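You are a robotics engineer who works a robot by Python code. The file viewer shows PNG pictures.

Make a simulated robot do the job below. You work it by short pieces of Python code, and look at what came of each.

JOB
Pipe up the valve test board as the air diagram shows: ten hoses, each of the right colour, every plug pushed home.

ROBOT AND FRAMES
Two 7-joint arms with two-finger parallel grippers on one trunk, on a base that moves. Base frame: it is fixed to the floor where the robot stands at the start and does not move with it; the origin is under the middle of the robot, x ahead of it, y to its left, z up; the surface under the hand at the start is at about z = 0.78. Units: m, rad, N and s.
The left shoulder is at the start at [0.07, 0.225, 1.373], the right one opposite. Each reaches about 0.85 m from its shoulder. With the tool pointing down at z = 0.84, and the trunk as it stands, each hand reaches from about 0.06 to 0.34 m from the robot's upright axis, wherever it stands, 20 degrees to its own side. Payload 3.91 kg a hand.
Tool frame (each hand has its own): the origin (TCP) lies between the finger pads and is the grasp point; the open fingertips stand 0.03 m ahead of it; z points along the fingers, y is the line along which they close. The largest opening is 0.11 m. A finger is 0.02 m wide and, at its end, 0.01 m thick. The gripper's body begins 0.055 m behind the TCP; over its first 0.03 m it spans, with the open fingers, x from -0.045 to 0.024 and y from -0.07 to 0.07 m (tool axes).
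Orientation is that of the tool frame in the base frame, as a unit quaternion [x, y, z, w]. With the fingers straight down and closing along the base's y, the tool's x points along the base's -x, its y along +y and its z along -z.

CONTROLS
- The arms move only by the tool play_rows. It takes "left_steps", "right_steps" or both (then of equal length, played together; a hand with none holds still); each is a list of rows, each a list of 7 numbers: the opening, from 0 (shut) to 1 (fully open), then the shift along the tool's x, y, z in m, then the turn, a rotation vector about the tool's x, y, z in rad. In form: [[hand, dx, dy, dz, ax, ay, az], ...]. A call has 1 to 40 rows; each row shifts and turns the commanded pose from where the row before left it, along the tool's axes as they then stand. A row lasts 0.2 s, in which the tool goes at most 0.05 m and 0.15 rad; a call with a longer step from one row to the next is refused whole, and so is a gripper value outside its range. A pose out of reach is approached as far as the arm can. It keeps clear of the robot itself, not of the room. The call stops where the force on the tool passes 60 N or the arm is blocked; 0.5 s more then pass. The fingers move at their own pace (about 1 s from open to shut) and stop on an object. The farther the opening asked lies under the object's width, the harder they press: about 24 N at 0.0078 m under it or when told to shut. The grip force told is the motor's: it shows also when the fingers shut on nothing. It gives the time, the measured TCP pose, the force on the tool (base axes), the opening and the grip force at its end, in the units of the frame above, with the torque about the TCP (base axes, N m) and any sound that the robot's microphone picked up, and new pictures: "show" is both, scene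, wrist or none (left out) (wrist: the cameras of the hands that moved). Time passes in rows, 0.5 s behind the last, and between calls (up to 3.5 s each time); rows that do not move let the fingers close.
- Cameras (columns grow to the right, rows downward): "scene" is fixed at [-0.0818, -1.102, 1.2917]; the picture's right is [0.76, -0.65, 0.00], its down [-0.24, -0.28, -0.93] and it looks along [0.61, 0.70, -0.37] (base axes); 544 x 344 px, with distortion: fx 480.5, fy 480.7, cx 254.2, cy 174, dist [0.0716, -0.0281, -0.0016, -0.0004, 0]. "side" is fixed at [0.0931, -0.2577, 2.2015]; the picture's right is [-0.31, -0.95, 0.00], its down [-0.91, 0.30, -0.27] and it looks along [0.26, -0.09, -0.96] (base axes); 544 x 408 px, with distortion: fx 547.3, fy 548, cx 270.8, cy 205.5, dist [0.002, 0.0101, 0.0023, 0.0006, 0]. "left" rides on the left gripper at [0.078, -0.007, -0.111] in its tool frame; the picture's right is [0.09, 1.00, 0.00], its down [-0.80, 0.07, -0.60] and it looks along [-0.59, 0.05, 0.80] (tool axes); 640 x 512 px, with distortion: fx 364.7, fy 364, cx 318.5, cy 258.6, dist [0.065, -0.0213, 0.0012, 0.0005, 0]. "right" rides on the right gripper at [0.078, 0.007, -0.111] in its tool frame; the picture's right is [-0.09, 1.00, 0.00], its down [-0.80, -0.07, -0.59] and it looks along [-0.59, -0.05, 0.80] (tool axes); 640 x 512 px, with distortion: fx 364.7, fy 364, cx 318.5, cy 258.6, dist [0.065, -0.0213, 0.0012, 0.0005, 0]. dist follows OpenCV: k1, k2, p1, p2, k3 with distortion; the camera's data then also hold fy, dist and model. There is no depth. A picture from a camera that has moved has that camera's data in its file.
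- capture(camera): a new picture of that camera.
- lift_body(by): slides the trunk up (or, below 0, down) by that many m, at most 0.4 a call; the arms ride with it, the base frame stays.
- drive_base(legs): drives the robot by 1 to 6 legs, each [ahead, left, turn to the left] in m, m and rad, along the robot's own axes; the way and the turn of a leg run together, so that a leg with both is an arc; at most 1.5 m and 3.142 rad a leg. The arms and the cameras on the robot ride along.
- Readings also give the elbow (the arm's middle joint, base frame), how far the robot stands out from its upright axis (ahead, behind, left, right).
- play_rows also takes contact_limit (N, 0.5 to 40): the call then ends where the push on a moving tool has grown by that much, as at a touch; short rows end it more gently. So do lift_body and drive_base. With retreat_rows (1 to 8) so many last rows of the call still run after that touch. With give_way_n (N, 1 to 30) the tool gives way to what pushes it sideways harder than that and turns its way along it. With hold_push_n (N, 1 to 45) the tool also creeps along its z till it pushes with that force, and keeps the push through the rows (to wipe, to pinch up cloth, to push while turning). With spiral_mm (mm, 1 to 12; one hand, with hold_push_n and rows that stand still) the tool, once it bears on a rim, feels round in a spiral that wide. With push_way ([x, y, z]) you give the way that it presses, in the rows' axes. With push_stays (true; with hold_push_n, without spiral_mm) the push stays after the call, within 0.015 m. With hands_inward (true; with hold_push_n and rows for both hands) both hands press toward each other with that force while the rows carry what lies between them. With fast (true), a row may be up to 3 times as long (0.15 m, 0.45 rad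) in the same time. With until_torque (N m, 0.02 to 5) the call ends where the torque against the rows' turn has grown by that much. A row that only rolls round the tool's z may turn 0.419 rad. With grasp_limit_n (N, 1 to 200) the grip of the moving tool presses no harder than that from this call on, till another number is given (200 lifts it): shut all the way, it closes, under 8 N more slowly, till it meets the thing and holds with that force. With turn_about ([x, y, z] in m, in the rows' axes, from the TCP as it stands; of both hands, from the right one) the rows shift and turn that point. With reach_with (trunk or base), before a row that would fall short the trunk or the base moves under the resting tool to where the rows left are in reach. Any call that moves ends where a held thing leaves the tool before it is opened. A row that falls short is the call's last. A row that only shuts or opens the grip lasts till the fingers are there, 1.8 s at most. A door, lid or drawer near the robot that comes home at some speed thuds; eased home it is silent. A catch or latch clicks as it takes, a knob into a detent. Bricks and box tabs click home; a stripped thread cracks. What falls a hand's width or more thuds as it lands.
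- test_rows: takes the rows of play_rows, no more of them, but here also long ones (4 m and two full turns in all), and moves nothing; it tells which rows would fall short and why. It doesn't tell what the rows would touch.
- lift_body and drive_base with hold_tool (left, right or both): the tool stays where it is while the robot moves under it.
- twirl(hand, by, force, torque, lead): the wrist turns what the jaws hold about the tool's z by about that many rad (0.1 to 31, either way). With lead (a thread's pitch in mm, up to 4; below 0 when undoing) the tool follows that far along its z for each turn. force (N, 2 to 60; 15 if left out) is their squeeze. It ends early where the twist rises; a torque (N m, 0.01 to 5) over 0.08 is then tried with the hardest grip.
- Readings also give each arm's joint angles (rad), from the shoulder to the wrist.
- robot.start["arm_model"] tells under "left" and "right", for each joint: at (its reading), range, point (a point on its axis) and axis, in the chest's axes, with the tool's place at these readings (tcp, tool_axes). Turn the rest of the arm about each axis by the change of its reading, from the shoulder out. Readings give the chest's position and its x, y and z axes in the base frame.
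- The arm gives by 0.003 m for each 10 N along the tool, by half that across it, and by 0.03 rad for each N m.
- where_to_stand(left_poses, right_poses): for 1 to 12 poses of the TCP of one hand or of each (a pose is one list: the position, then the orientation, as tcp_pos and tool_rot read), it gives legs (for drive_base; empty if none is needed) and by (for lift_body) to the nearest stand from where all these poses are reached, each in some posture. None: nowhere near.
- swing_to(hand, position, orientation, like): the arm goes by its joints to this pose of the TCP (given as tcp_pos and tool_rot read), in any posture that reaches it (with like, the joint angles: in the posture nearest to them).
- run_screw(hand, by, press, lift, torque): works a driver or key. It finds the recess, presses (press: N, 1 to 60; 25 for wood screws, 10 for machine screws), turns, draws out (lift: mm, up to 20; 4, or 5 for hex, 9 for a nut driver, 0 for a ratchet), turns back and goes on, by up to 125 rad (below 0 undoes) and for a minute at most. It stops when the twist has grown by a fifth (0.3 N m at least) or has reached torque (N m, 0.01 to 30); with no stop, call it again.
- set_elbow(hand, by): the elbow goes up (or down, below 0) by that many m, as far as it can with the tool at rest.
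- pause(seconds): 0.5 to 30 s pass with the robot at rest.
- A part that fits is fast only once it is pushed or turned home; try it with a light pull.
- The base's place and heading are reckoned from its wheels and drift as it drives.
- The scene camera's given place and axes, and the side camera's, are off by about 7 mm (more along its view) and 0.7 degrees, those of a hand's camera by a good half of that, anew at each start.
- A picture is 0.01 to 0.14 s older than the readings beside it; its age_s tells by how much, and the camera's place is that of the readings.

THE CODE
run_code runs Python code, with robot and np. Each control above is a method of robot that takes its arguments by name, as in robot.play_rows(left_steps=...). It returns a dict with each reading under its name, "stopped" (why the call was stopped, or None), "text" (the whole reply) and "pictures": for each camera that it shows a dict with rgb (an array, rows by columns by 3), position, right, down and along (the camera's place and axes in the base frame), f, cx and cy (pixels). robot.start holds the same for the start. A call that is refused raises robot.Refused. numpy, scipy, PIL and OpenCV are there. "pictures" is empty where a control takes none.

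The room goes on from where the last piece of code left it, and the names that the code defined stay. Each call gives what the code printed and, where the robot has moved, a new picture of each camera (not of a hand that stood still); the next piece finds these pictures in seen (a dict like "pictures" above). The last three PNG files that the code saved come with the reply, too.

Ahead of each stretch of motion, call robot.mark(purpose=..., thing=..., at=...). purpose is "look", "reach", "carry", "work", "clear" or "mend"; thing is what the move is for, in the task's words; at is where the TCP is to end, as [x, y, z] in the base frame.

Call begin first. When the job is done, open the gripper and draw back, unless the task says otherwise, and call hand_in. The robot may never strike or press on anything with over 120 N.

Request:
begin()

```text
The code runs in /workdir/runs/start0.
t: 0.0
left_tcp_pos: [0.3709, -0.0591, 1.0181]
left_tool_rot: [0.0, 1.0, 0.001, -0.001]
left_wrist_force: [0.2, 0.3, -0.4]
left_ft_torque: [0.03, 0.02, -0.02]
left_opening: 0.1098
left_grip_force: 0.0
left_joint angles: [0.157, -0.094, -0.791, 1.812, 0.113, -1.99, 0.691]
left_elbow: [0.132, 0.182, 1.0835]
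right_tcp_pos: [0.3519, -0.4718, 1.1035]
right_tool_rot: [0.0, 1.0, 0.0, -0.001]
right_wrist_force: [-0.3, 0.1, 0.1]
right_ft_torque: [0.01, 0.03, 0.0]
right_opening: 0.1101
right_grip_force: 0.1
right_joint angles: [-0.129, 2.19, -0.384, 2.012, -0.84, 0.347, 2.061]
right_elbow: [0.1095, -0.471, 1.5382]
trunk travel left (down, up): [-0.868, 0.072]
robot x, y, heading: [0.0005, 0.0026, -0.0]
stands out: [0.423, 0.265, 0.284, 0.548]
chest position: [0.0027, -0.0028, 1.3735]
chest axes: [[1.0, 0.0, -0.0027], [0.0, 1.0, 0.0023], [0.0027, -0.0023, 1.0]]
at 0 s; pictures: scene, right, left, side
```

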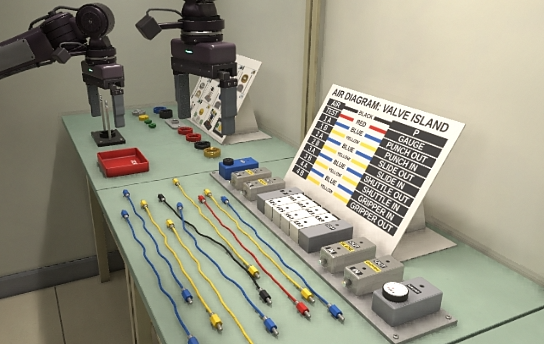

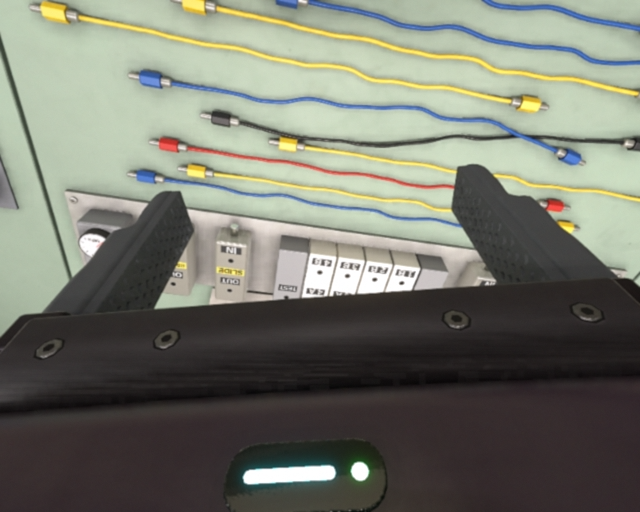

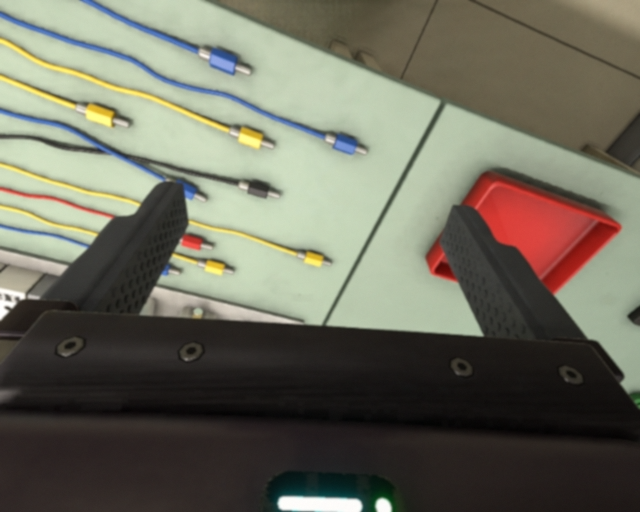

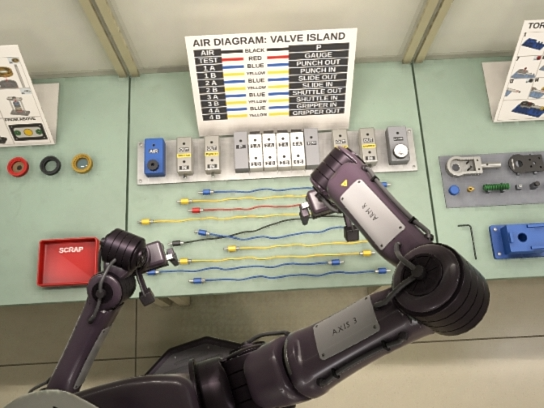

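```python
from PIL import Image
import cv2, os
print(robot.start.keys())
P=robot.start['pictures']
for k,v in P.items():
    print(k,{a:(b if a!='rgb' else b.shape) for a,b in v.items()})
print(robot.start['arm_model'])
def up(img,box,s,name):
    x0,y0,x1,y1=box
    c=img[y0:y1,x0:x1]
    c=cv2.resize(c,None,fx=s,fy=s,interpolation=cv2.INTER_CUBIC)
    Image.fromarray(c).save(name)
up(P['side']['rgb'],(120,20,440,200),4,'a.png')
up(P['side']['rgb'],(120,170,440,310),4,'b.png')
up(P['scene']['rgb'],(200,70,480,344),4,'c.png')
```

```text
dict_keys(['stopped', 'text', 't', 'left_tcp_pos', 'left_tool_rot', 'left_wrist_force', 'left_ft_torque', 'left_opening', 'left_grip_force', 'left_joint angles', 'left_elbow', 'right_tcp_pos', 'right_tool_rot', 'right_wrist_force', 'right_ft_torque', 'right_opening', 'right_grip_force', 'right_joint angles', 'right_elbow', 'trunk travel left (down, up)', 'robot x, y, heading', 'stands out', 'chest position', 'chest axes', 'pictures', 'arm_model'])
scene {'position': array([-0.0818, -1.102 ,  1.2917]), 'right': array([ 0.7562, -0.6543,  0.    ]), 'down': array([-0.2414, -0.2791, -0.9294]), 'along': array([ 0.6081,  0.7029, -0.369 ]), 'f': 480.5, 'cx': 254.2, 'cy': 174.0, 'fy': 480.7, 'dist': array([ 0.0716, -0.0281, -0.0016, -0.0004,  0.    ]), 'model': 'radial', 'age_s': 0.039, 'rgb': (344, 544, 3)}
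right {'position': array([ 0.2727, -0.4656,  1.2157]), 'right': array([0.0878, 0.9961, 0.0014]), 'down': array([ 0.8014, -0.0715,  0.5938]), 'along': array([ 0.5916, -0.0511, -0.8046]), 'f': 364.7, 'cx': 318.5, 'cy': 258.6, 'fy': 364.0, 'dist': array([ 0.065 , -0.0213,  0.0012,  0.0005,  0.    ]), 'model': 'radial', 'age_s': 0.027, 'rgb': (512, 640, 3)}
left {'position': array([ 0.2929, -0.065 ,  1.1313]), 'right': array([-8.730e-02,  9.962e-01, -1.000e-04]), 'down': array([0.8022, 0.0703, 0.593 ]), 'along': array([ 0.5907,  0.0516, -0.8052]), 'f': 364.7, 'cx': 318.5, 'cy': 258.6, 'fy': 364.0, 'dist': array([ 0.065 , -0.0213,  0.0012,  0.0005,  0.    ]), 'model': 'radial', 'age_s': 0.035, 'rgb': (512, 640, 3)}
side {'position': array([ 0.0931, -0.2577,  2.2015]), 'right': array([-0.3139, -0.9495,  0.    ]), 'down': array([-0.913 ,  0.3018, -0.2745]), 'along': array([ 0.2606, -0.0862, -0.9616]), 'f': 547.3, 'cx': 270.8, 'cy': 205.5, 'fy': 548.0, 'dist': array([0.002 , 0.0101, 0.0023, 0.0006, 0.    ]), 'model': 'radial', 'age_s': 0.017, 'rgb': (408, 544, 3)}
{'left': {'at': [0.15691, -0.0939, -0.79098, 1.81252, 0.11257, -1.98933, 0.69132], 'range': [[-1.15192, 2.96706], [-0.40143, 2.56563], [-2.56563, 2.56563], [0.03491, 2.51327], [-1.46608, 1.46608], [-2.00713, 2.00713], [-3.00197, 3.00197]], 'point': [[0.0663, 0.1582, 0.0], [0.0663, 0.2282, -0.0002], [0.0805, 0.2195, -0.0886], [0.1274, 0.1852, -0.2914], [0.3121, -0.0093, -0.193], [0.3648, -0.0528, -0.1621], [0.365, -0.053, -0.2171]], 'axis': [[0.0, -1.0, 0.0023], [0.9873, 0.0004, 0.1589], [-0.1582, 0.0961, 0.9827], [-0.7125, -0.7002, -0.0462], [-0.3172, 0.2626, 0.9113], [-0.6376, -0.7703, 0.0], [-0.0044, 0.0037, 1.0]], 'slides': [False, False, False, False, False, False, False], 'tcp': [0.3656, -0.0535, -0.3521], 'tool_axes':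 [[-1.0, 0.0, -0.0044], [0.0, 1.0, -0.0037], [0.0044, -0.0037, -1.0]]}, 'right': {'at': [-0.12828, 2.19091, -0.38415, 2.01167, -0.8402, 0.34697, 2.06176], 'range': [[-1.15192, 2.96706], [-0.40143, 2.56563], [-2.56563, 2.56563], [0.03491, 2.51327], [-1.46608, 1.46608], [-2.00713, 2.00713], [-3.00197, 3.00197]], 'point': [[0.0663, -0.1518, 0.0007], [0.0663, -0.2218, 0.0009], [0.0728, -0.2949, 0.0529], [0.1058, -0.4699, 0.1661], [0.333, -0.4441, -0.0052], [0.3453, -0.4668, -0.0756], [0.3455, -0.467, -0.1306]], 'axis': [[0.0, -1.0, 0.0023], [-0.9921, 0.0003, 0.1253], [0.0728, -0.8125, 0.5784], [0.4663, 0.5404, 0.7004], [0.442, -0.8281, 0.3447], [0.8819, 0.4715, 0.0019], [0.004, -0.0035, -1.0]], 'slides': [False, False, False, False, False, False, False], 'tcp': [0.3461, -0.4675, -0.2656], 'tool_axes': [[-1.0, 0.0, -0.004], [0.0001, 1.0, -0.0035], [0.004, -0.0035, -1.0]]}}
at 0 s; pictures: a.png, b.png, c.png
```

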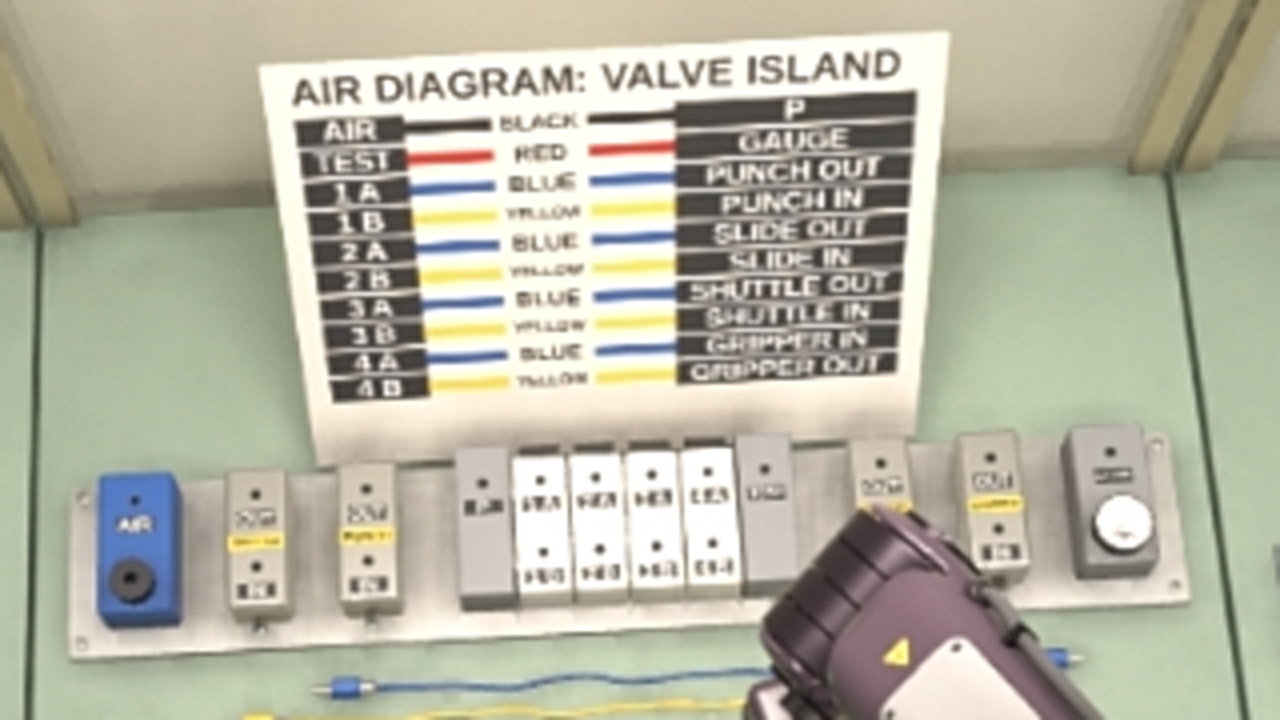

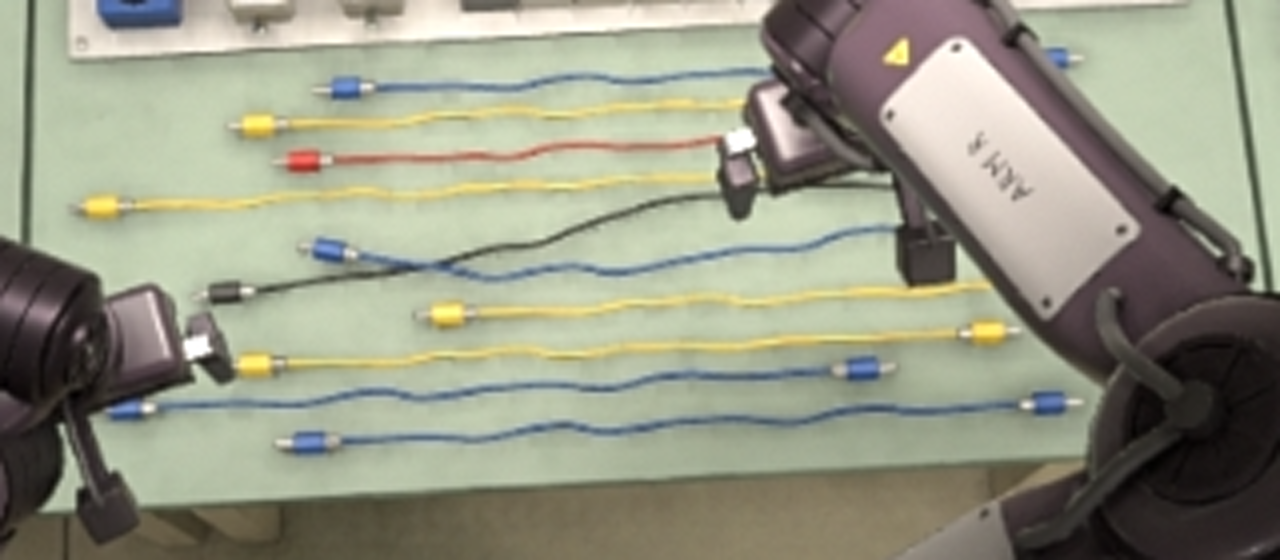

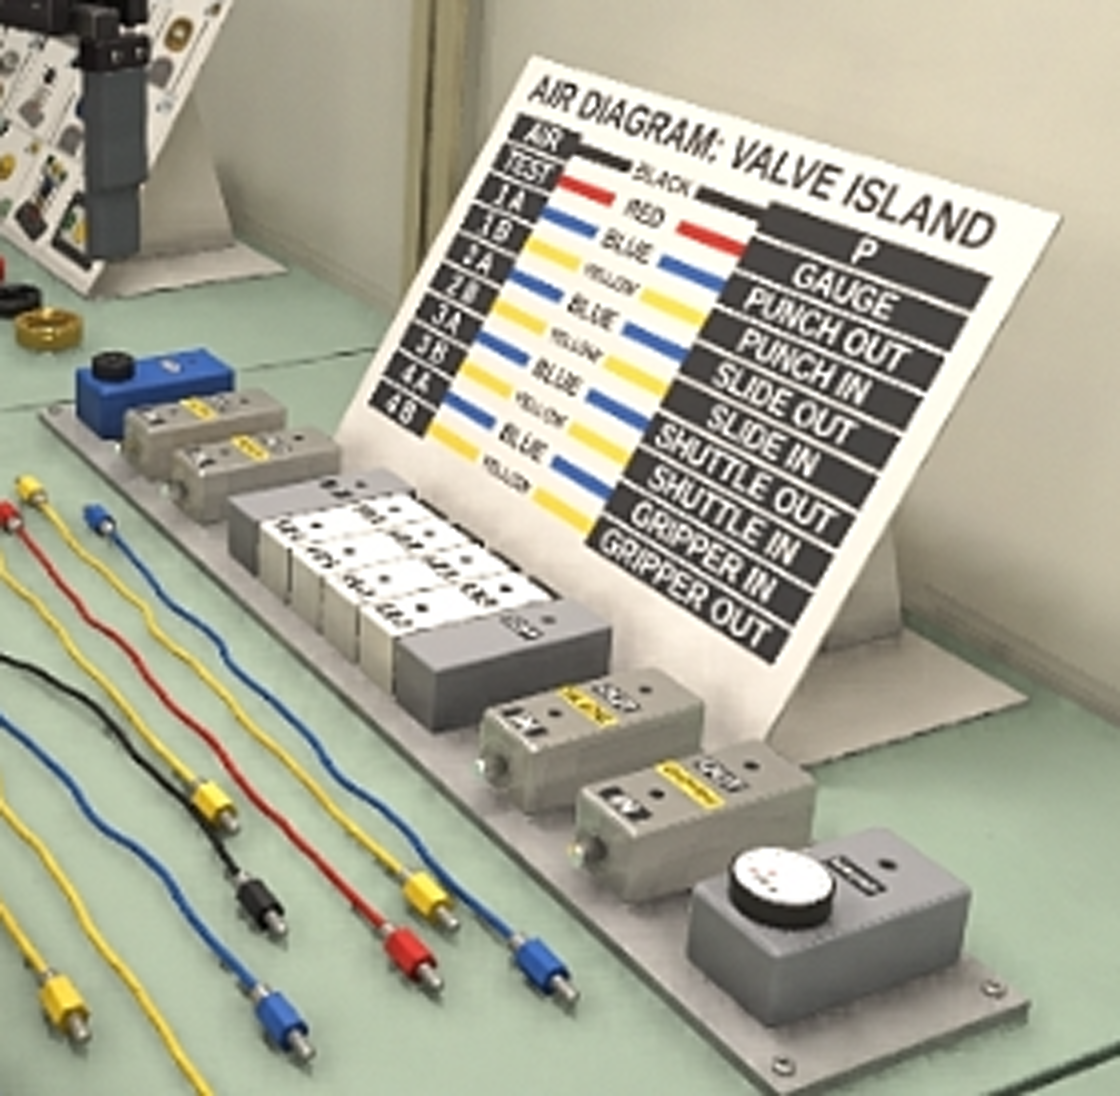

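```python
from scipy.spatial.transform import Rotation as Rot
from scipy.optimize import least_squares
np.set_printoptions(precision=4,suppress=True,linewidth=160)
def Kof(c): return np.array([[c['f'],0,c['cx']],[0,c['fy'],c['cy']],[0,0,1.]])
def Rof(c):
    R=np.array([c['right'],c['down'],c['along']]).T
    U,_,Vt=np.linalg.svd(R); return U@Vt
def proj(c,X):
    X=np.atleast_2d(X).astype(float); Y=(X-c['position'])@Rof(c)
    x=Y[:,0]/Y[:,2]; y=Y[:,1]/Y[:,2]; k1,k2,p1,p2,k3=c['dist']; r2=x*x+y*y
    g=1+k1*r2+k2*r2**2+k3*r2**3
    xd=x*g+2*p1*x*y+p2*(r2+2*x*x); yd=y*g+p1*(r2+2*y*y)+2*p2*x*y
    return np.c_[c['f']*xd+c['cx'],c['fy']*yd+c['cy']]
def ray(c,uv):
    n=cv2.undistortPoints(np.array(uv,float).reshape(-1,1,2),Kof(c),np.array(c['dist'],float)).reshape(-1,2)
    d=np.c_[n,np.ones(len(n))]@Rof(c).T
    return d/np.linalg.norm(d,axis=1)[:,None]
def onz(c,uv,z):
    d=ray(c,uv); t=(z-c['position'][2])/d[:,2]
    return c['position']+d*t[:,None]
def tri(obs):
    A=np.zeros((3,3));b=np.zeros(3)
    for c,uv in obs:
        d=ray(c,uv)[0]; M=np.eye(3)-np.outer(d,d); A+=M; b+=M@c['position']
    X=np.linalg.solve(A,b)
    return X,[np.round(proj(c,X)[0]-uv,1) for c,uv in obs]
def un(px,box,s): return ((px[0]+.5)/s-.5+box[0],(px[1]+.5)/s-.5+box[1])
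A=lambda p:un(p,(120,20),4); B=lambda p:un(p,(120,170),4); C=lambda p:un(p,(200,70),4)
sd,sc=P['side'],P['scene']
for n,a,c in [('gauge',(1110,452),(886,863)),('gr out',(990,457),(752,765)),('gr in',(997,529),(657,793)),('sl out',(880,463),(645,689)),('test',(764,469),(548,619)),('4A',(707,471),(506,590)),('4B',(712,543),(421,608)),('screw',(1175,585),(783,1066)),('screw2',(1157,443),(994,989)),('screw3',(82,642),(57,411))]:
    print(n,*tri([(sd,A(a)),(sc,C(c))]))
print(tri([(sd,B((1057,58))),(sc,C((541,965)))]))
print(tri([(sd,B((345,88))),(sc,C((98,519)))]))
up(P['right']['rgb'],(0,0,640,330),2,'a.png')
up(P['left']['rgb'],(0,0,640,330),2,'b.png')
up(P['scene']['rgb'],(90,150,370,344),4,'c.png')
```

```text
gauge [ 0.5556 -0.7732  0.8309] [array([ 0.7, -1.5]), array([-2.7,  0.9])]
gr out [ 0.5779 -0.6947  0.8305] [array([ 0.7, -1.5]), array([-2.4,  0.9])]
gr in [ 0.5282 -0.6807  0.8297] [array([ 0.7, -1.7]), array([-2.6,  1. ])]
sl out [ 0.5971 -0.6222  0.8303] [array([ 0.6, -1.5]), array([-2.1,  0.8])]
test [ 0.6174 -0.546   0.8305] [array([ 0.5, -1.4]), array([-1.9,  0.7])]
4A [ 0.6282 -0.5088  0.8294] [array([ 0.4, -1.3]), array([-1.7,  0.6])]
4B [ 0.5779 -0.4948  0.8303] [array([ 0.4, -1.4]), array([-1.7,  0.6])]
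screw [ 0.4629 -0.7922  0.7926] [array([ 0.5, -1.4]), array([-2.5,  0.9])]
screw2 [ 0.5638 -0.8205  0.7937] [array([ 0.7, -1.4]), array([-2.6,  0.8])]
screw3 [ 0.6562 -0.0711  0.7944] [array([ 0.2, -1. ]), array([-0.9,  0.3])]
(array([ 0.4389, -0.6955,  0.7936]), [array([ 0.4, -1.3]), array([-2.1,  0.8])])
(array([ 0.5695, -0.2312,  0.7924]), [array([ 0.2, -1. ]), array([-1.1,  0.4])])
at 0 s; pictures: a.png, b.png, c.png
```

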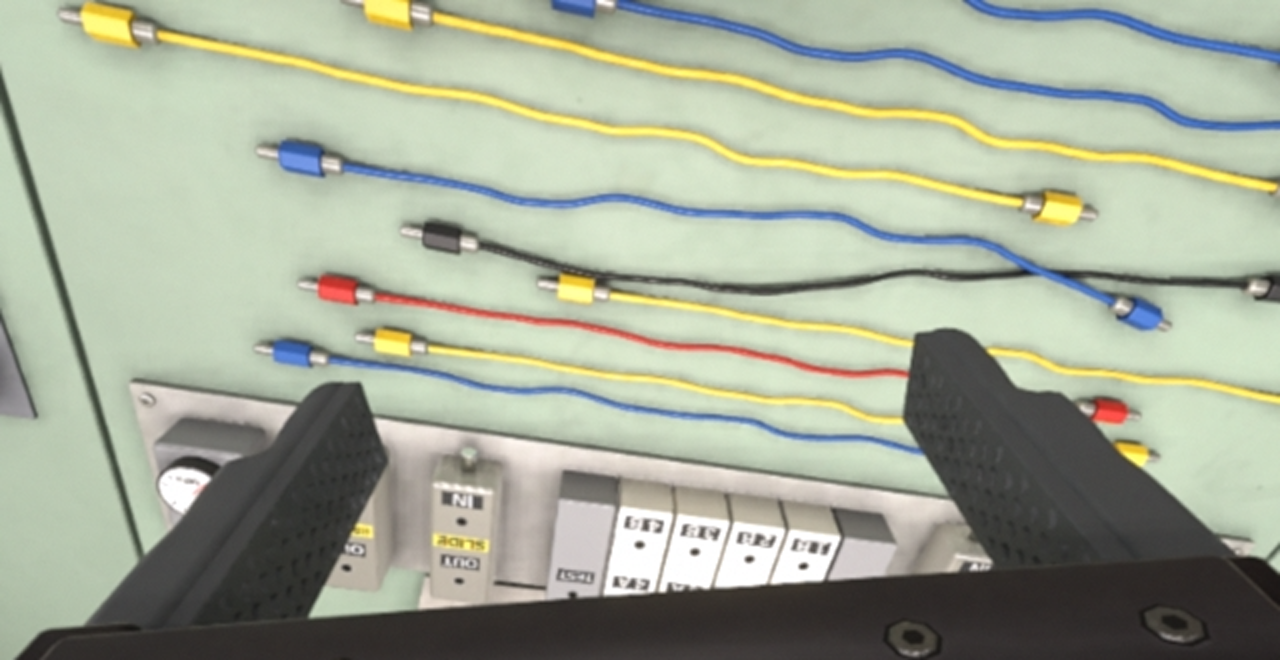

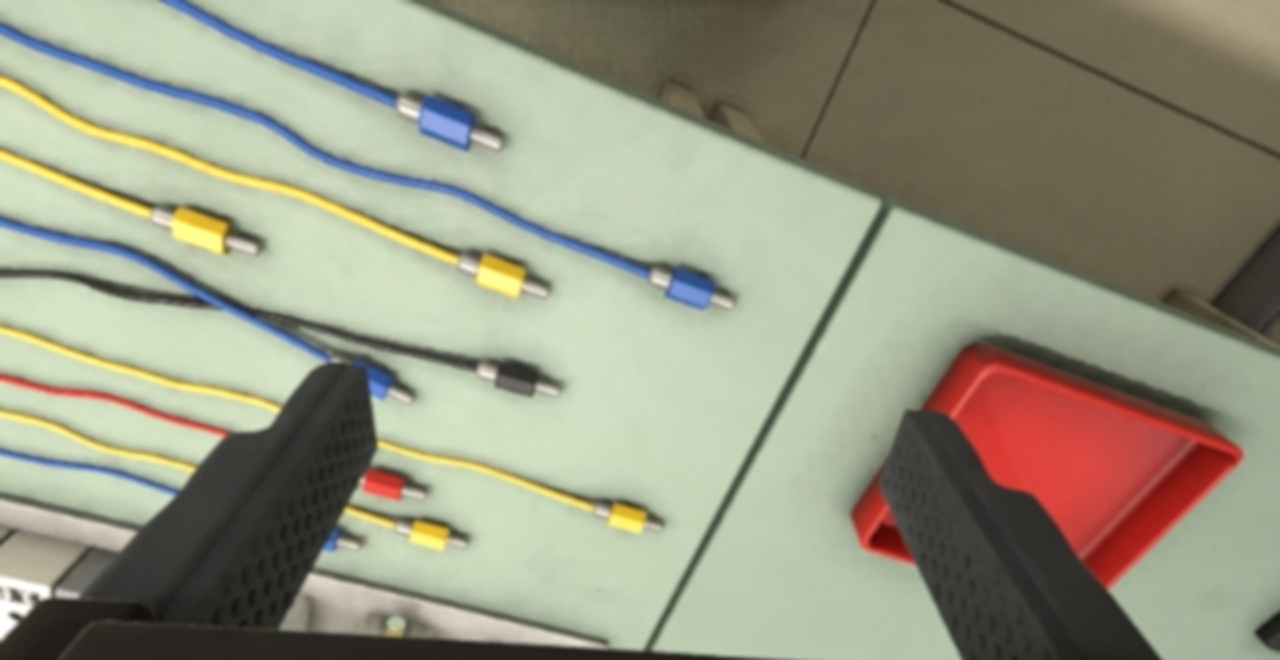

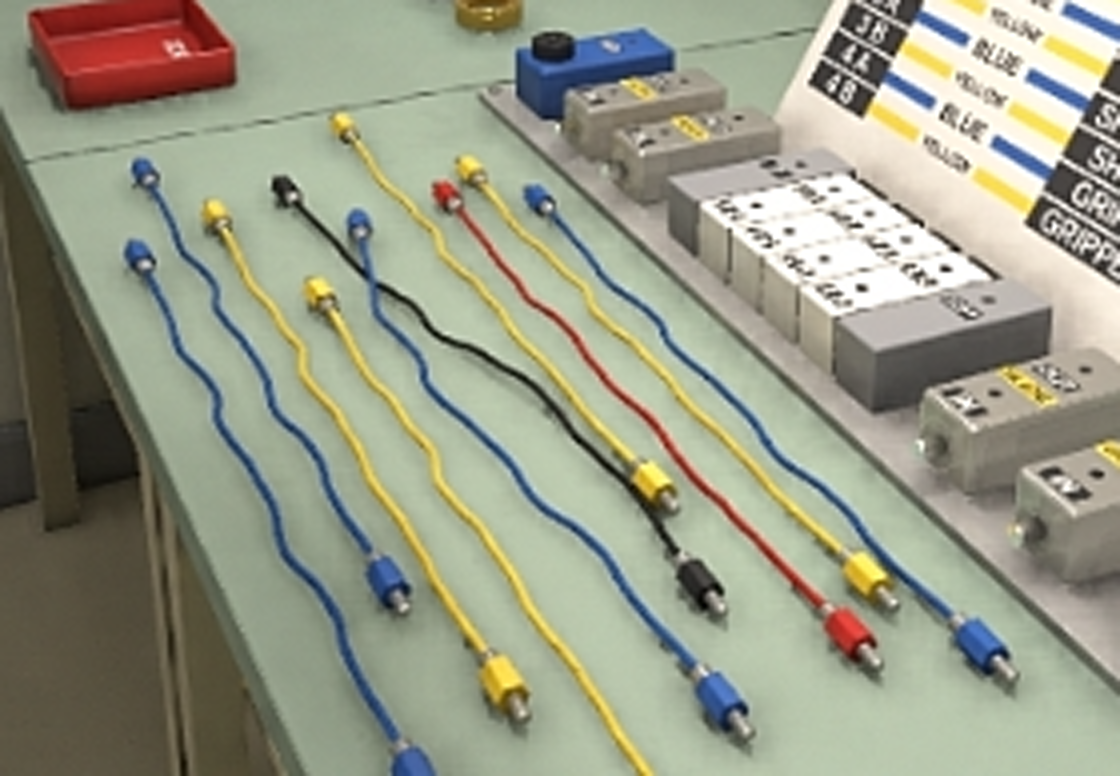

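```python
D=lambda p:un(p,(90,150),4); W=lambda p:un(p,(0,0),2)
obs0={'side':{},'scene':{},'right':{},'left':{}}
for n,p in dict(H1L=(345,88),H2L=(257,125),H3L=(302,161),H4L=(100,206),H5L=(224,293),H6L=(329,250),H7L=(446,315),H8L=(254,364),H8R=(988,332),H9R=(861,369),H10L=(307,443),H10R=(1049,403)).items(): obs0['side'][n]=B(p)
for n,p in {'AIR':(135,500),'C1O':(255,494),'C1I':(256,566),'C2O':(366,488),'C2I':(368,560),'P':(482,483),'1A':(540,480),'2A':(595,477),'3A':(651,474),'4A':(707,471),'1B':(543,552),'2B':(599,549),'3B':(656,546),'4B':(712,543),'TEST':(764,469),'C3O':(880,463),'C4O':(990,457),'C4I':(997,529),'GAUGE':(1110,452),'s1':(1175,585),'s2':(1157,443),'s3':(82,642),'s4':(83,497)}.items(): obs0['side'][n]=A(p)
for n,p in dict(H7R=(110,25),H7L=(1059,208),H6R=(301,158),H6L=(1141,314),H5R=(441,237),H4R=(576,289),H3R=(338,289),H3L=(1109,411),H2R=(393,343),H1R=(292,353),C3I=(461,521),C3O=(459,581),C4O=(346,568),s1=(148,400),**{'4B':(639,545),'3B':(695,552),'2B':(749,559),'1B':(803,566)}).items(): obs0['right'][n]=W(p)
for n,p in dict(H10L=(446,122),H9L=(690,288),H8L=(501,276),H7L=(199,231),H5L=(516,378),H4L=(627,517),H3L=(384,485),H2L=(429,535)).items(): obs0['left'][n]=W(p)
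for n,p in dict(H9L=(143,173),H10L=(138,257),H8L=(215,217),H5L=(284,190),H4L=(343,125),H6L=(358,224),H7L=(319,293),H3L=(445,195),H2L=(470,170),H1L=(538,199),H9R=(387,580),H8R=(505,683),H4R=(653,484),H5R=(700,582),H6R=(721,702),H3R=(848,632),H2R=(867,575),H1R=(983,645)).items(): obs0['scene'][n]=D(p)
for n,p in {'GAUGE':(886,863),'C4O':(752,765),'C4I':(657,793),'C3O':(645,689),'C3I':(556,713),'TEST':(548,619),'4A':(506,590),'3A':(468,561),'2A':(432,534),'1A':(397,509),'4B':(421,608),'3B':(384,579),'2B':(349,551),'1B':(316,525),'s1':(783,1066),'s2':(994,989),'s3':(57,411)}.items(): obs0['scene'][n]=C(p)
names=sorted({n for o in obs0.values() for n in o})
def adj(c,d):
    c=dict(c); R=Rot.from_rotvec(d[3:]).as_matrix()@Rof(c)
    c['position']=c['position']+d[:3]; c['right'],c['down'],c['along']=R.T; return c
cn=list(obs0)
X0=[]
for n in names:
    k=[k for k in cn if n in obs0[k]][0]
    X0.append(onz(P[k],obs0[k][n],0.787 if n[0] in 'Hs' else 0.825)[0,:2])
X0=np.array(X0)
grp=np.array([0 if n[0]=='H' else 1 if n[0]=='s' else 2 for n in names])
def unpack(p):
    cams={k:adj(P[k],p[6*i:6*i+6]) for i,k in enumerate(cn)}
    X=np.c_[p[27:].reshape(-1,2),p[24:27][grp]]
    return cams,X
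def res(p):
    cams,X=unpack(p); r=[]
    for i,k in enumerate(cn):
        idx=[names.index(n) for n in obs0[k]]
        r+=list(((proj(cams[k],X[idx])-np.array(list(obs0[k].values())))/0.4).ravel())
        s=0.55 if k in('left','right') else 1
        r+=list(p[6*i:6*i+3]/(0.005*s))+list(p[6*i+3:6*i+6]/(0.008*s))
    return np.array(r)
sol=least_squares(res,np.r_[np.zeros(24),0.787,0.787,0.825,X0.ravel()],loss='soft_l1')
cams0,X=unpack(sol.x); print(sol.x[:24].reshape(4,6),sol.x[24:27],np.std(sol.fun))
F=dict(zip(names,X))
uax=F['GAUGE']-F['AIR']; uax/=np.linalg.norm(uax); vax=np.cross([0,0,1],uax); print(uax,vax,np.degrees(np.arctan2(vax[1],vax[0])))
O=(F['GAUGE']+F['AIR'])/2; print(O)
for n in names: print(n,F[n],'uv',np.round([(F[n]-O)@uax,(F[n]-O)@vax],4))
print('robot uv',(-O)@uax,(-O)@vax)
print('edge',(onz(cams0['side'],[B((300,505)),B((900,466))],0.78)-O)@np.c_[uax,vax])
```

```text
[[-0.0006 -0.0009  0.003   0.     -0.0019  0.0082]
 [-0.0015  0.0075  0.0011 -0.0021  0.0003  0.0003]
 [ 0.0039 -0.0008 -0.0014  0.004   0.0019 -0.0002]
 [-0.002  -0.0003  0.0001  0.0026 -0.0008 -0.0019]] [0.7925 0.7935 0.8308] 0.40369947844039683
[-0.2555 -0.9668  0.    ] [ 0.9668 -0.2555  0.    ] -14.802347123770412
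[ 0.6441 -0.4485  0.8308]
1A [ 0.659  -0.3943  0.8308] uv [-0.0562  0.0006]
1B [ 0.6085 -0.3801  0.8308] uv [-0.0571 -0.0518]
2A [ 0.6497 -0.4306  0.8308] uv [-0.0188  0.0009]
2B [ 0.599  -0.4167  0.8308] uv [-0.0193 -0.0517]
3A [ 0.6398 -0.4672  0.8308] uv [0.0191 0.0006]
3B [ 0.5894 -0.4531  0.8308] uv [ 0.0184 -0.0517]
4A [ 0.6297 -0.5037  0.8308] uv [0.057  0.0002]
4B [ 0.5799 -0.49    0.8308] uv [ 0.0565 -0.0515]
AIR [ 0.7285 -0.1292  0.8308] uv [-0.3303  0.    ]
C1I [ 0.6576 -0.1944  0.8308] uv [-0.2491 -0.0519]
C1O [ 0.7078 -0.2074  0.8308] uv [-0.2494 -0.    ]
C2I [ 0.6387 -0.2669  0.8308] uv [-0.1742 -0.0516]
C2O [ 0.689  -0.28    0.8308] uv [-0.1744  0.0003]
C3I [ 0.5497 -0.604   0.8308] uv [ 0.1744 -0.0516]
C3O [ 0.6    -0.617   0.8308] uv [0.1741 0.0004]
C4I [ 0.5309 -0.6759  0.8308] uv [ 0.2487 -0.0513]
C4O [ 0.5812 -0.6896  0.8308] uv [0.2491 0.0008]
GAUGE [ 0.5597 -0.7679  0.8308] uv [0.3303 0.    ]
H10L [ 0.3468 -0.1378  0.7925] uv [-0.2245 -0.3668]
H10R [ 0.2246 -0.6028  0.7925] uv [ 0.2563 -0.3662]
H1L [ 0.5697 -0.2266  0.7925] uv [-0.1955 -0.1286]
H1R [ 0.4427 -0.6892  0.7925] uv [ 0.2841 -0.1332]
H2L [ 0.5628 -0.1634  0.7925] uv [-0.2549 -0.1514]
H2R [ 0.4411 -0.6268  0.7925] uv [ 0.2242 -0.1507]
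H3L [ 0.529  -0.1851  0.7925] uv [-0.2253 -0.1786]
H3R [ 0.4067 -0.6485  0.7925] uv [ 0.2539 -0.1785]
H4L [ 0.5403 -0.0491  0.7925] uv [-0.3596 -0.2024]
H4R [ 0.4177 -0.5125  0.7925] uv [ 0.1196 -0.2025]
H5L [ 0.4578 -0.1117  0.7925] uv [-0.278  -0.2661]
H5R [ 0.3831 -0.5828  0.7925] uv [ 0.1965 -0.218 ]
H6L [ 0.465  -0.1859  0.7925] uv [-0.2082 -0.2403]
H6R [ 0.3391 -0.6444  0.7925] uv [ 0.2673 -0.2448]
H7L [ 0.3999 -0.2478  0.7925] uv [-0.1317 -0.2874]
H7R [ 0.2785 -0.7109  0.7925] uv [ 0.347  -0.2864]
H8L [ 0.407  -0.1177  0.7925] uv [-0.2592 -0.3137]
H8R [ 0.2807 -0.5815  0.7925] uv [ 0.2214 -0.3174]
H9L [ 0.4049 -0.0301  0.7925] uv [-0.3434 -0.3381]
H9R [ 0.2827 -0.4941  0.7925] uv [ 0.1363 -0.3377]
P [ 0.6684 -0.3557  0.8308] uv [-0.0959 -0.0002]
TEST [ 0.6198 -0.5406  0.8308] uv [0.0952 0.    ]
s1 [ 0.4654 -0.7874  0.7935] uv [ 0.3733 -0.0862]
s2 [ 0.568  -0.8152  0.7935] uv [0.374  0.0201]
s3 [ 0.6564 -0.0656  0.7935] uv [-0.3734 -0.0859]
s4 [ 0.759  -0.0919  0.7935] uv [-0.3742  0.02  ]
robot uv -0.26909397988253586 -0.7372973190552297
edge [[-0.2313 -0.4047]
 [ 0.158  -0.4001]]
at 0 s; pictures: none, as the robot has not moved
```

```python
up(P['scene']['rgb'],(60,0,260,150),6,'a.png')
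a=cv2.resize(P['left']['rgb'][35:90,190:265],None,fx=8,fy=8,interpolation=cv2.INTER_CUBIC)
b=cv2.resize(P['right']['rgb'][0:55,20:95],None,fx=8,fy=8,interpolation=cv2.INTER_CUBIC)
c=cv2.resize(P['right']['rgb'][80:135,490:565],None,fx=8,fy=8,interpolation=cv2.INTER_CUBIC)
d=cv2.resize(P['left']['rgb'][115:170,310:385],None,fx=8,fy=8,interpolation=cv2.INTER_CUBIC)
Image.fromarray(np.vstack([np.hstack([a,b]),np.hstack([c,d])])).save('b.png')
a=cv2.resize(P['right']['rgb'][150:330,50:210],None,fx=4,fy=4,interpolation=cv2.INTER_CUBIC)
b=cv2.resize(P['right']['rgb'][150:330,440:600],None,fx=4,fy=4,interpolation=cv2.INTER_CUBIC)
g=lambda x:(255*(x/255.)**0.6).astype(np.uint8)
Image.fromarray(g(np.hstack([a,b]))).save('c.png')
```

```text
at 0 s; pictures: a.png, b.png, c.png
```

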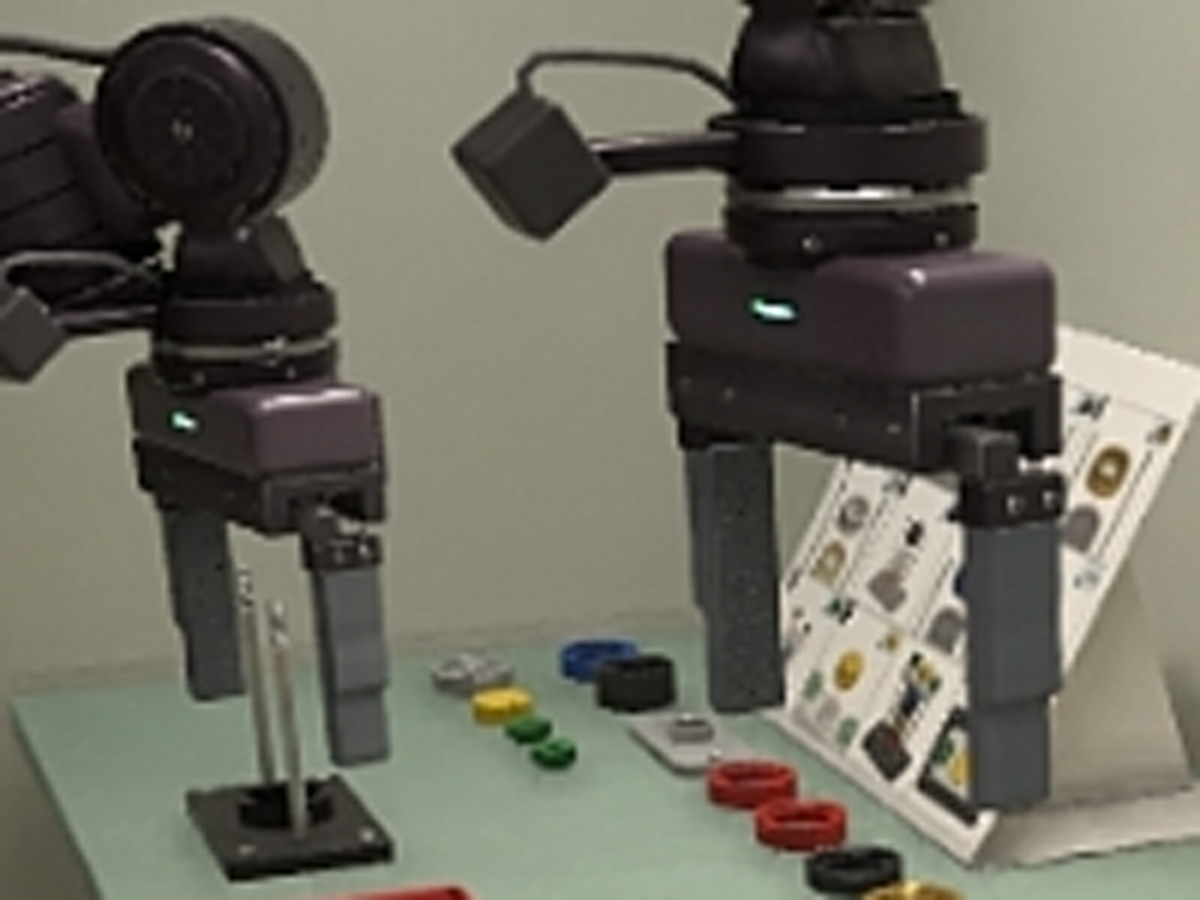

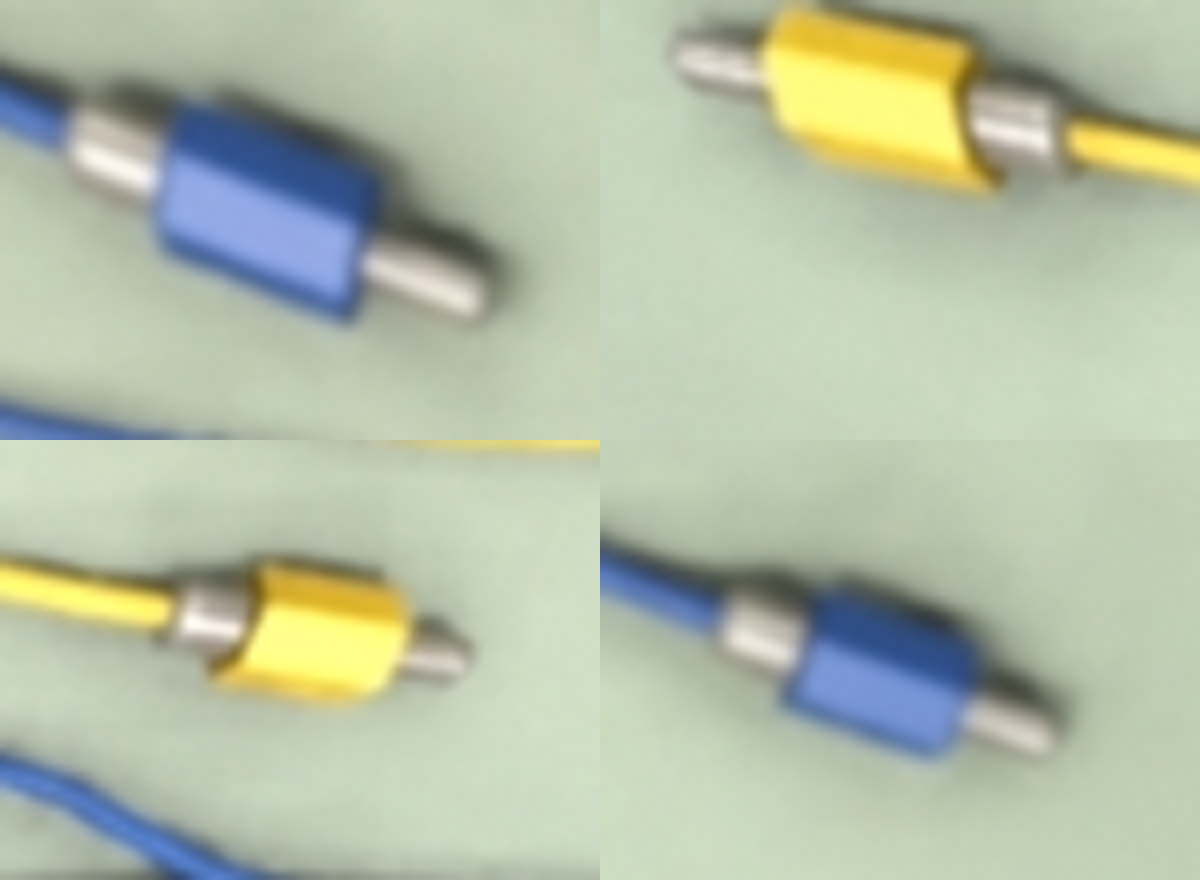

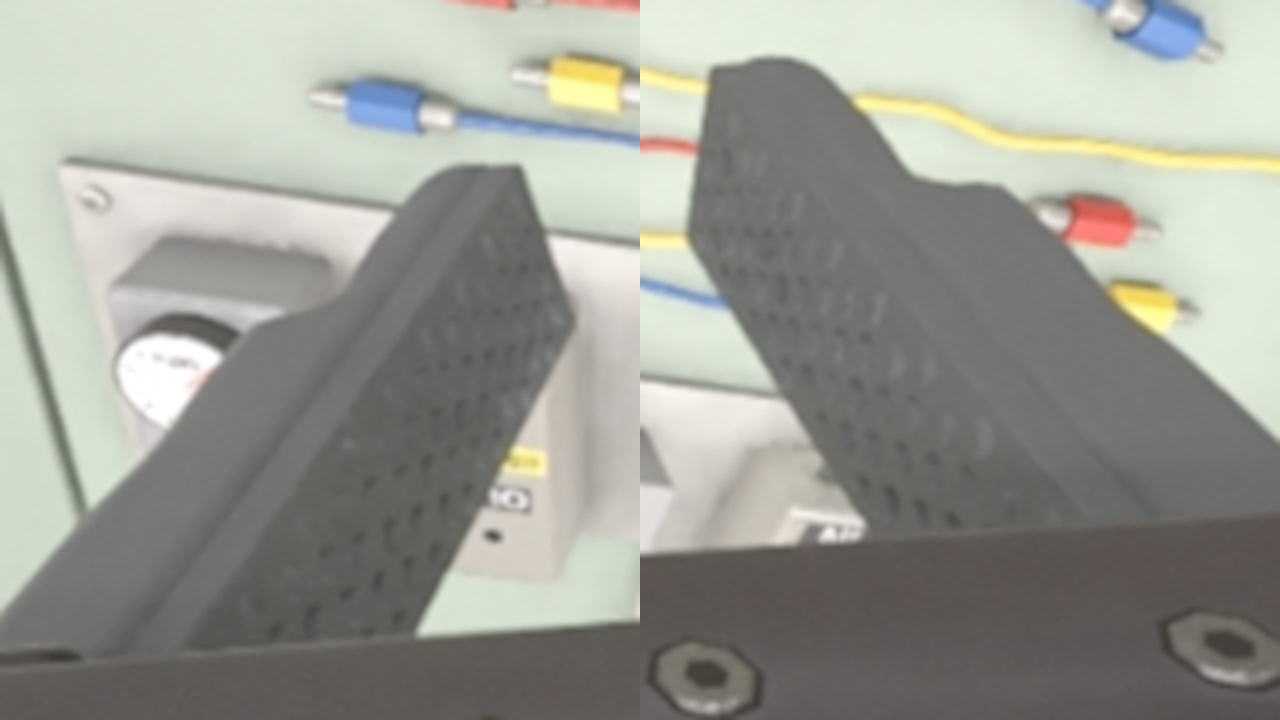

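```python
cl=cams0['left']
def z8(p,ox,oy): return ((p[0]+.5)/8-.5+ox,(p[1]+.5)/8-.5+oy)
pts=[z8(p,190,35) for p in [(70,130),(165,160),(362,245),(495,290)]]
Q=onz(cl,pts,0.7925); print(np.linalg.norm(np.diff(Q,axis=0),axis=1))
Q=onz(cl,[z8(p,190,35) for p in [(172,150),(368,225),(158,228),(350,305)]],0.80); print(Q,np.linalg.norm(Q[0]-Q[1]),np.linalg.norm(Q[2]-Q[3]),np.linalg.norm(Q[0]-Q[2]))
cr=cams0['right']
Q=onz(cr,[(50+(x+.5)/4-.5,150+(y+.5)/4-.5) for x,y in [(307,97),(347,102),(421,111),(456,118)]],0.7925); print(np.linalg.norm(np.diff(Q,axis=0),axis=1))
def pose(r,h): return np.array(r[h+'_tcp_pos']),Rot.from_quat(r[h+'_tool_rot']).as_matrix()
S=robot.start
def boxedges(lo,hi):
    import itertools
    V=np.array(list(itertools.product(*zip(lo,hi)))); E=[(i,j) for i in range(8) for j in range(i) if bin(i^j).count('1')==1]
    return V,E
def draw(img,c,p,R,boxes,box,s,col=(0,255,0)):
    for lo,hi in boxes:
        V,E=boxedges(lo,hi); U=(proj(c,p+V@R.T)-np.array(box[:2])+.5)*s-.5
        for i,j in E: cv2.line(img,tuple(np.int32(U[i])),tuple(np.int32(U[j])),col,1,cv2.LINE_AA)
im=cv2.resize(P['scene']['rgb'][0:150,60:260],None,fx=6,fy=6,interpolation=cv2.INTER_CUBIC)
for h in('left','right'):
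    p,R=pose(S,h)
    draw(im,cams0['scene'],p,R,[((-.01,.055,0),(.01,.065,.03)),((-.01,-.065,0),(.01,-.055,.03)),((-.02,-.05,-.1),(.02,.05,-.055))],(60,0),6)
Image.fromarray(im).save('a.png')
ims=[]
for h in('left','right'):
    p,R=pose(S,h); im=g(cv2.resize(P[h]['rgb'][130:330],None,fx=2,fy=2,interpolation=cv2.INTER_CUBIC))
    draw(im,P[h],p,R,[((-.01,.055,0),(.01,.065,.03)),((-.01,-.065,0),(.01,-.055,.03))],(0,130),2); ims.append(im)
    print(h,R.T@(P[h]['position']-p),R.T@Rof(P[h]))
Image.fromarray(np.vstack(ims)).save('b.png')
```

```text
[0.0093 0.02   0.0137]
[[ 0.3413 -0.1449  0.8   ]
 [ 0.346  -0.1262  0.8   ]
 [ 0.3482 -0.147   0.8   ]
 [ 0.3533 -0.1284  0.8   ]] 0.01927424099882212 0.019212002053829235 0.007214946507776137
[0.0114 0.0213 0.0101]
left [ 0.0782 -0.0057 -0.1131] [[ 0.0872 -0.801  -0.5923]
 [ 0.9962  0.0715  0.05  ]
 [ 0.0023 -0.5944  0.8041]]
right [ 0.0794  0.0062 -0.112 ] [[-0.0878 -0.8002 -0.5932]
 [ 0.9961 -0.0715 -0.0511]
 [-0.0015 -0.5954  0.8034]]
at 0 s; pictures: a.png, b.png
```

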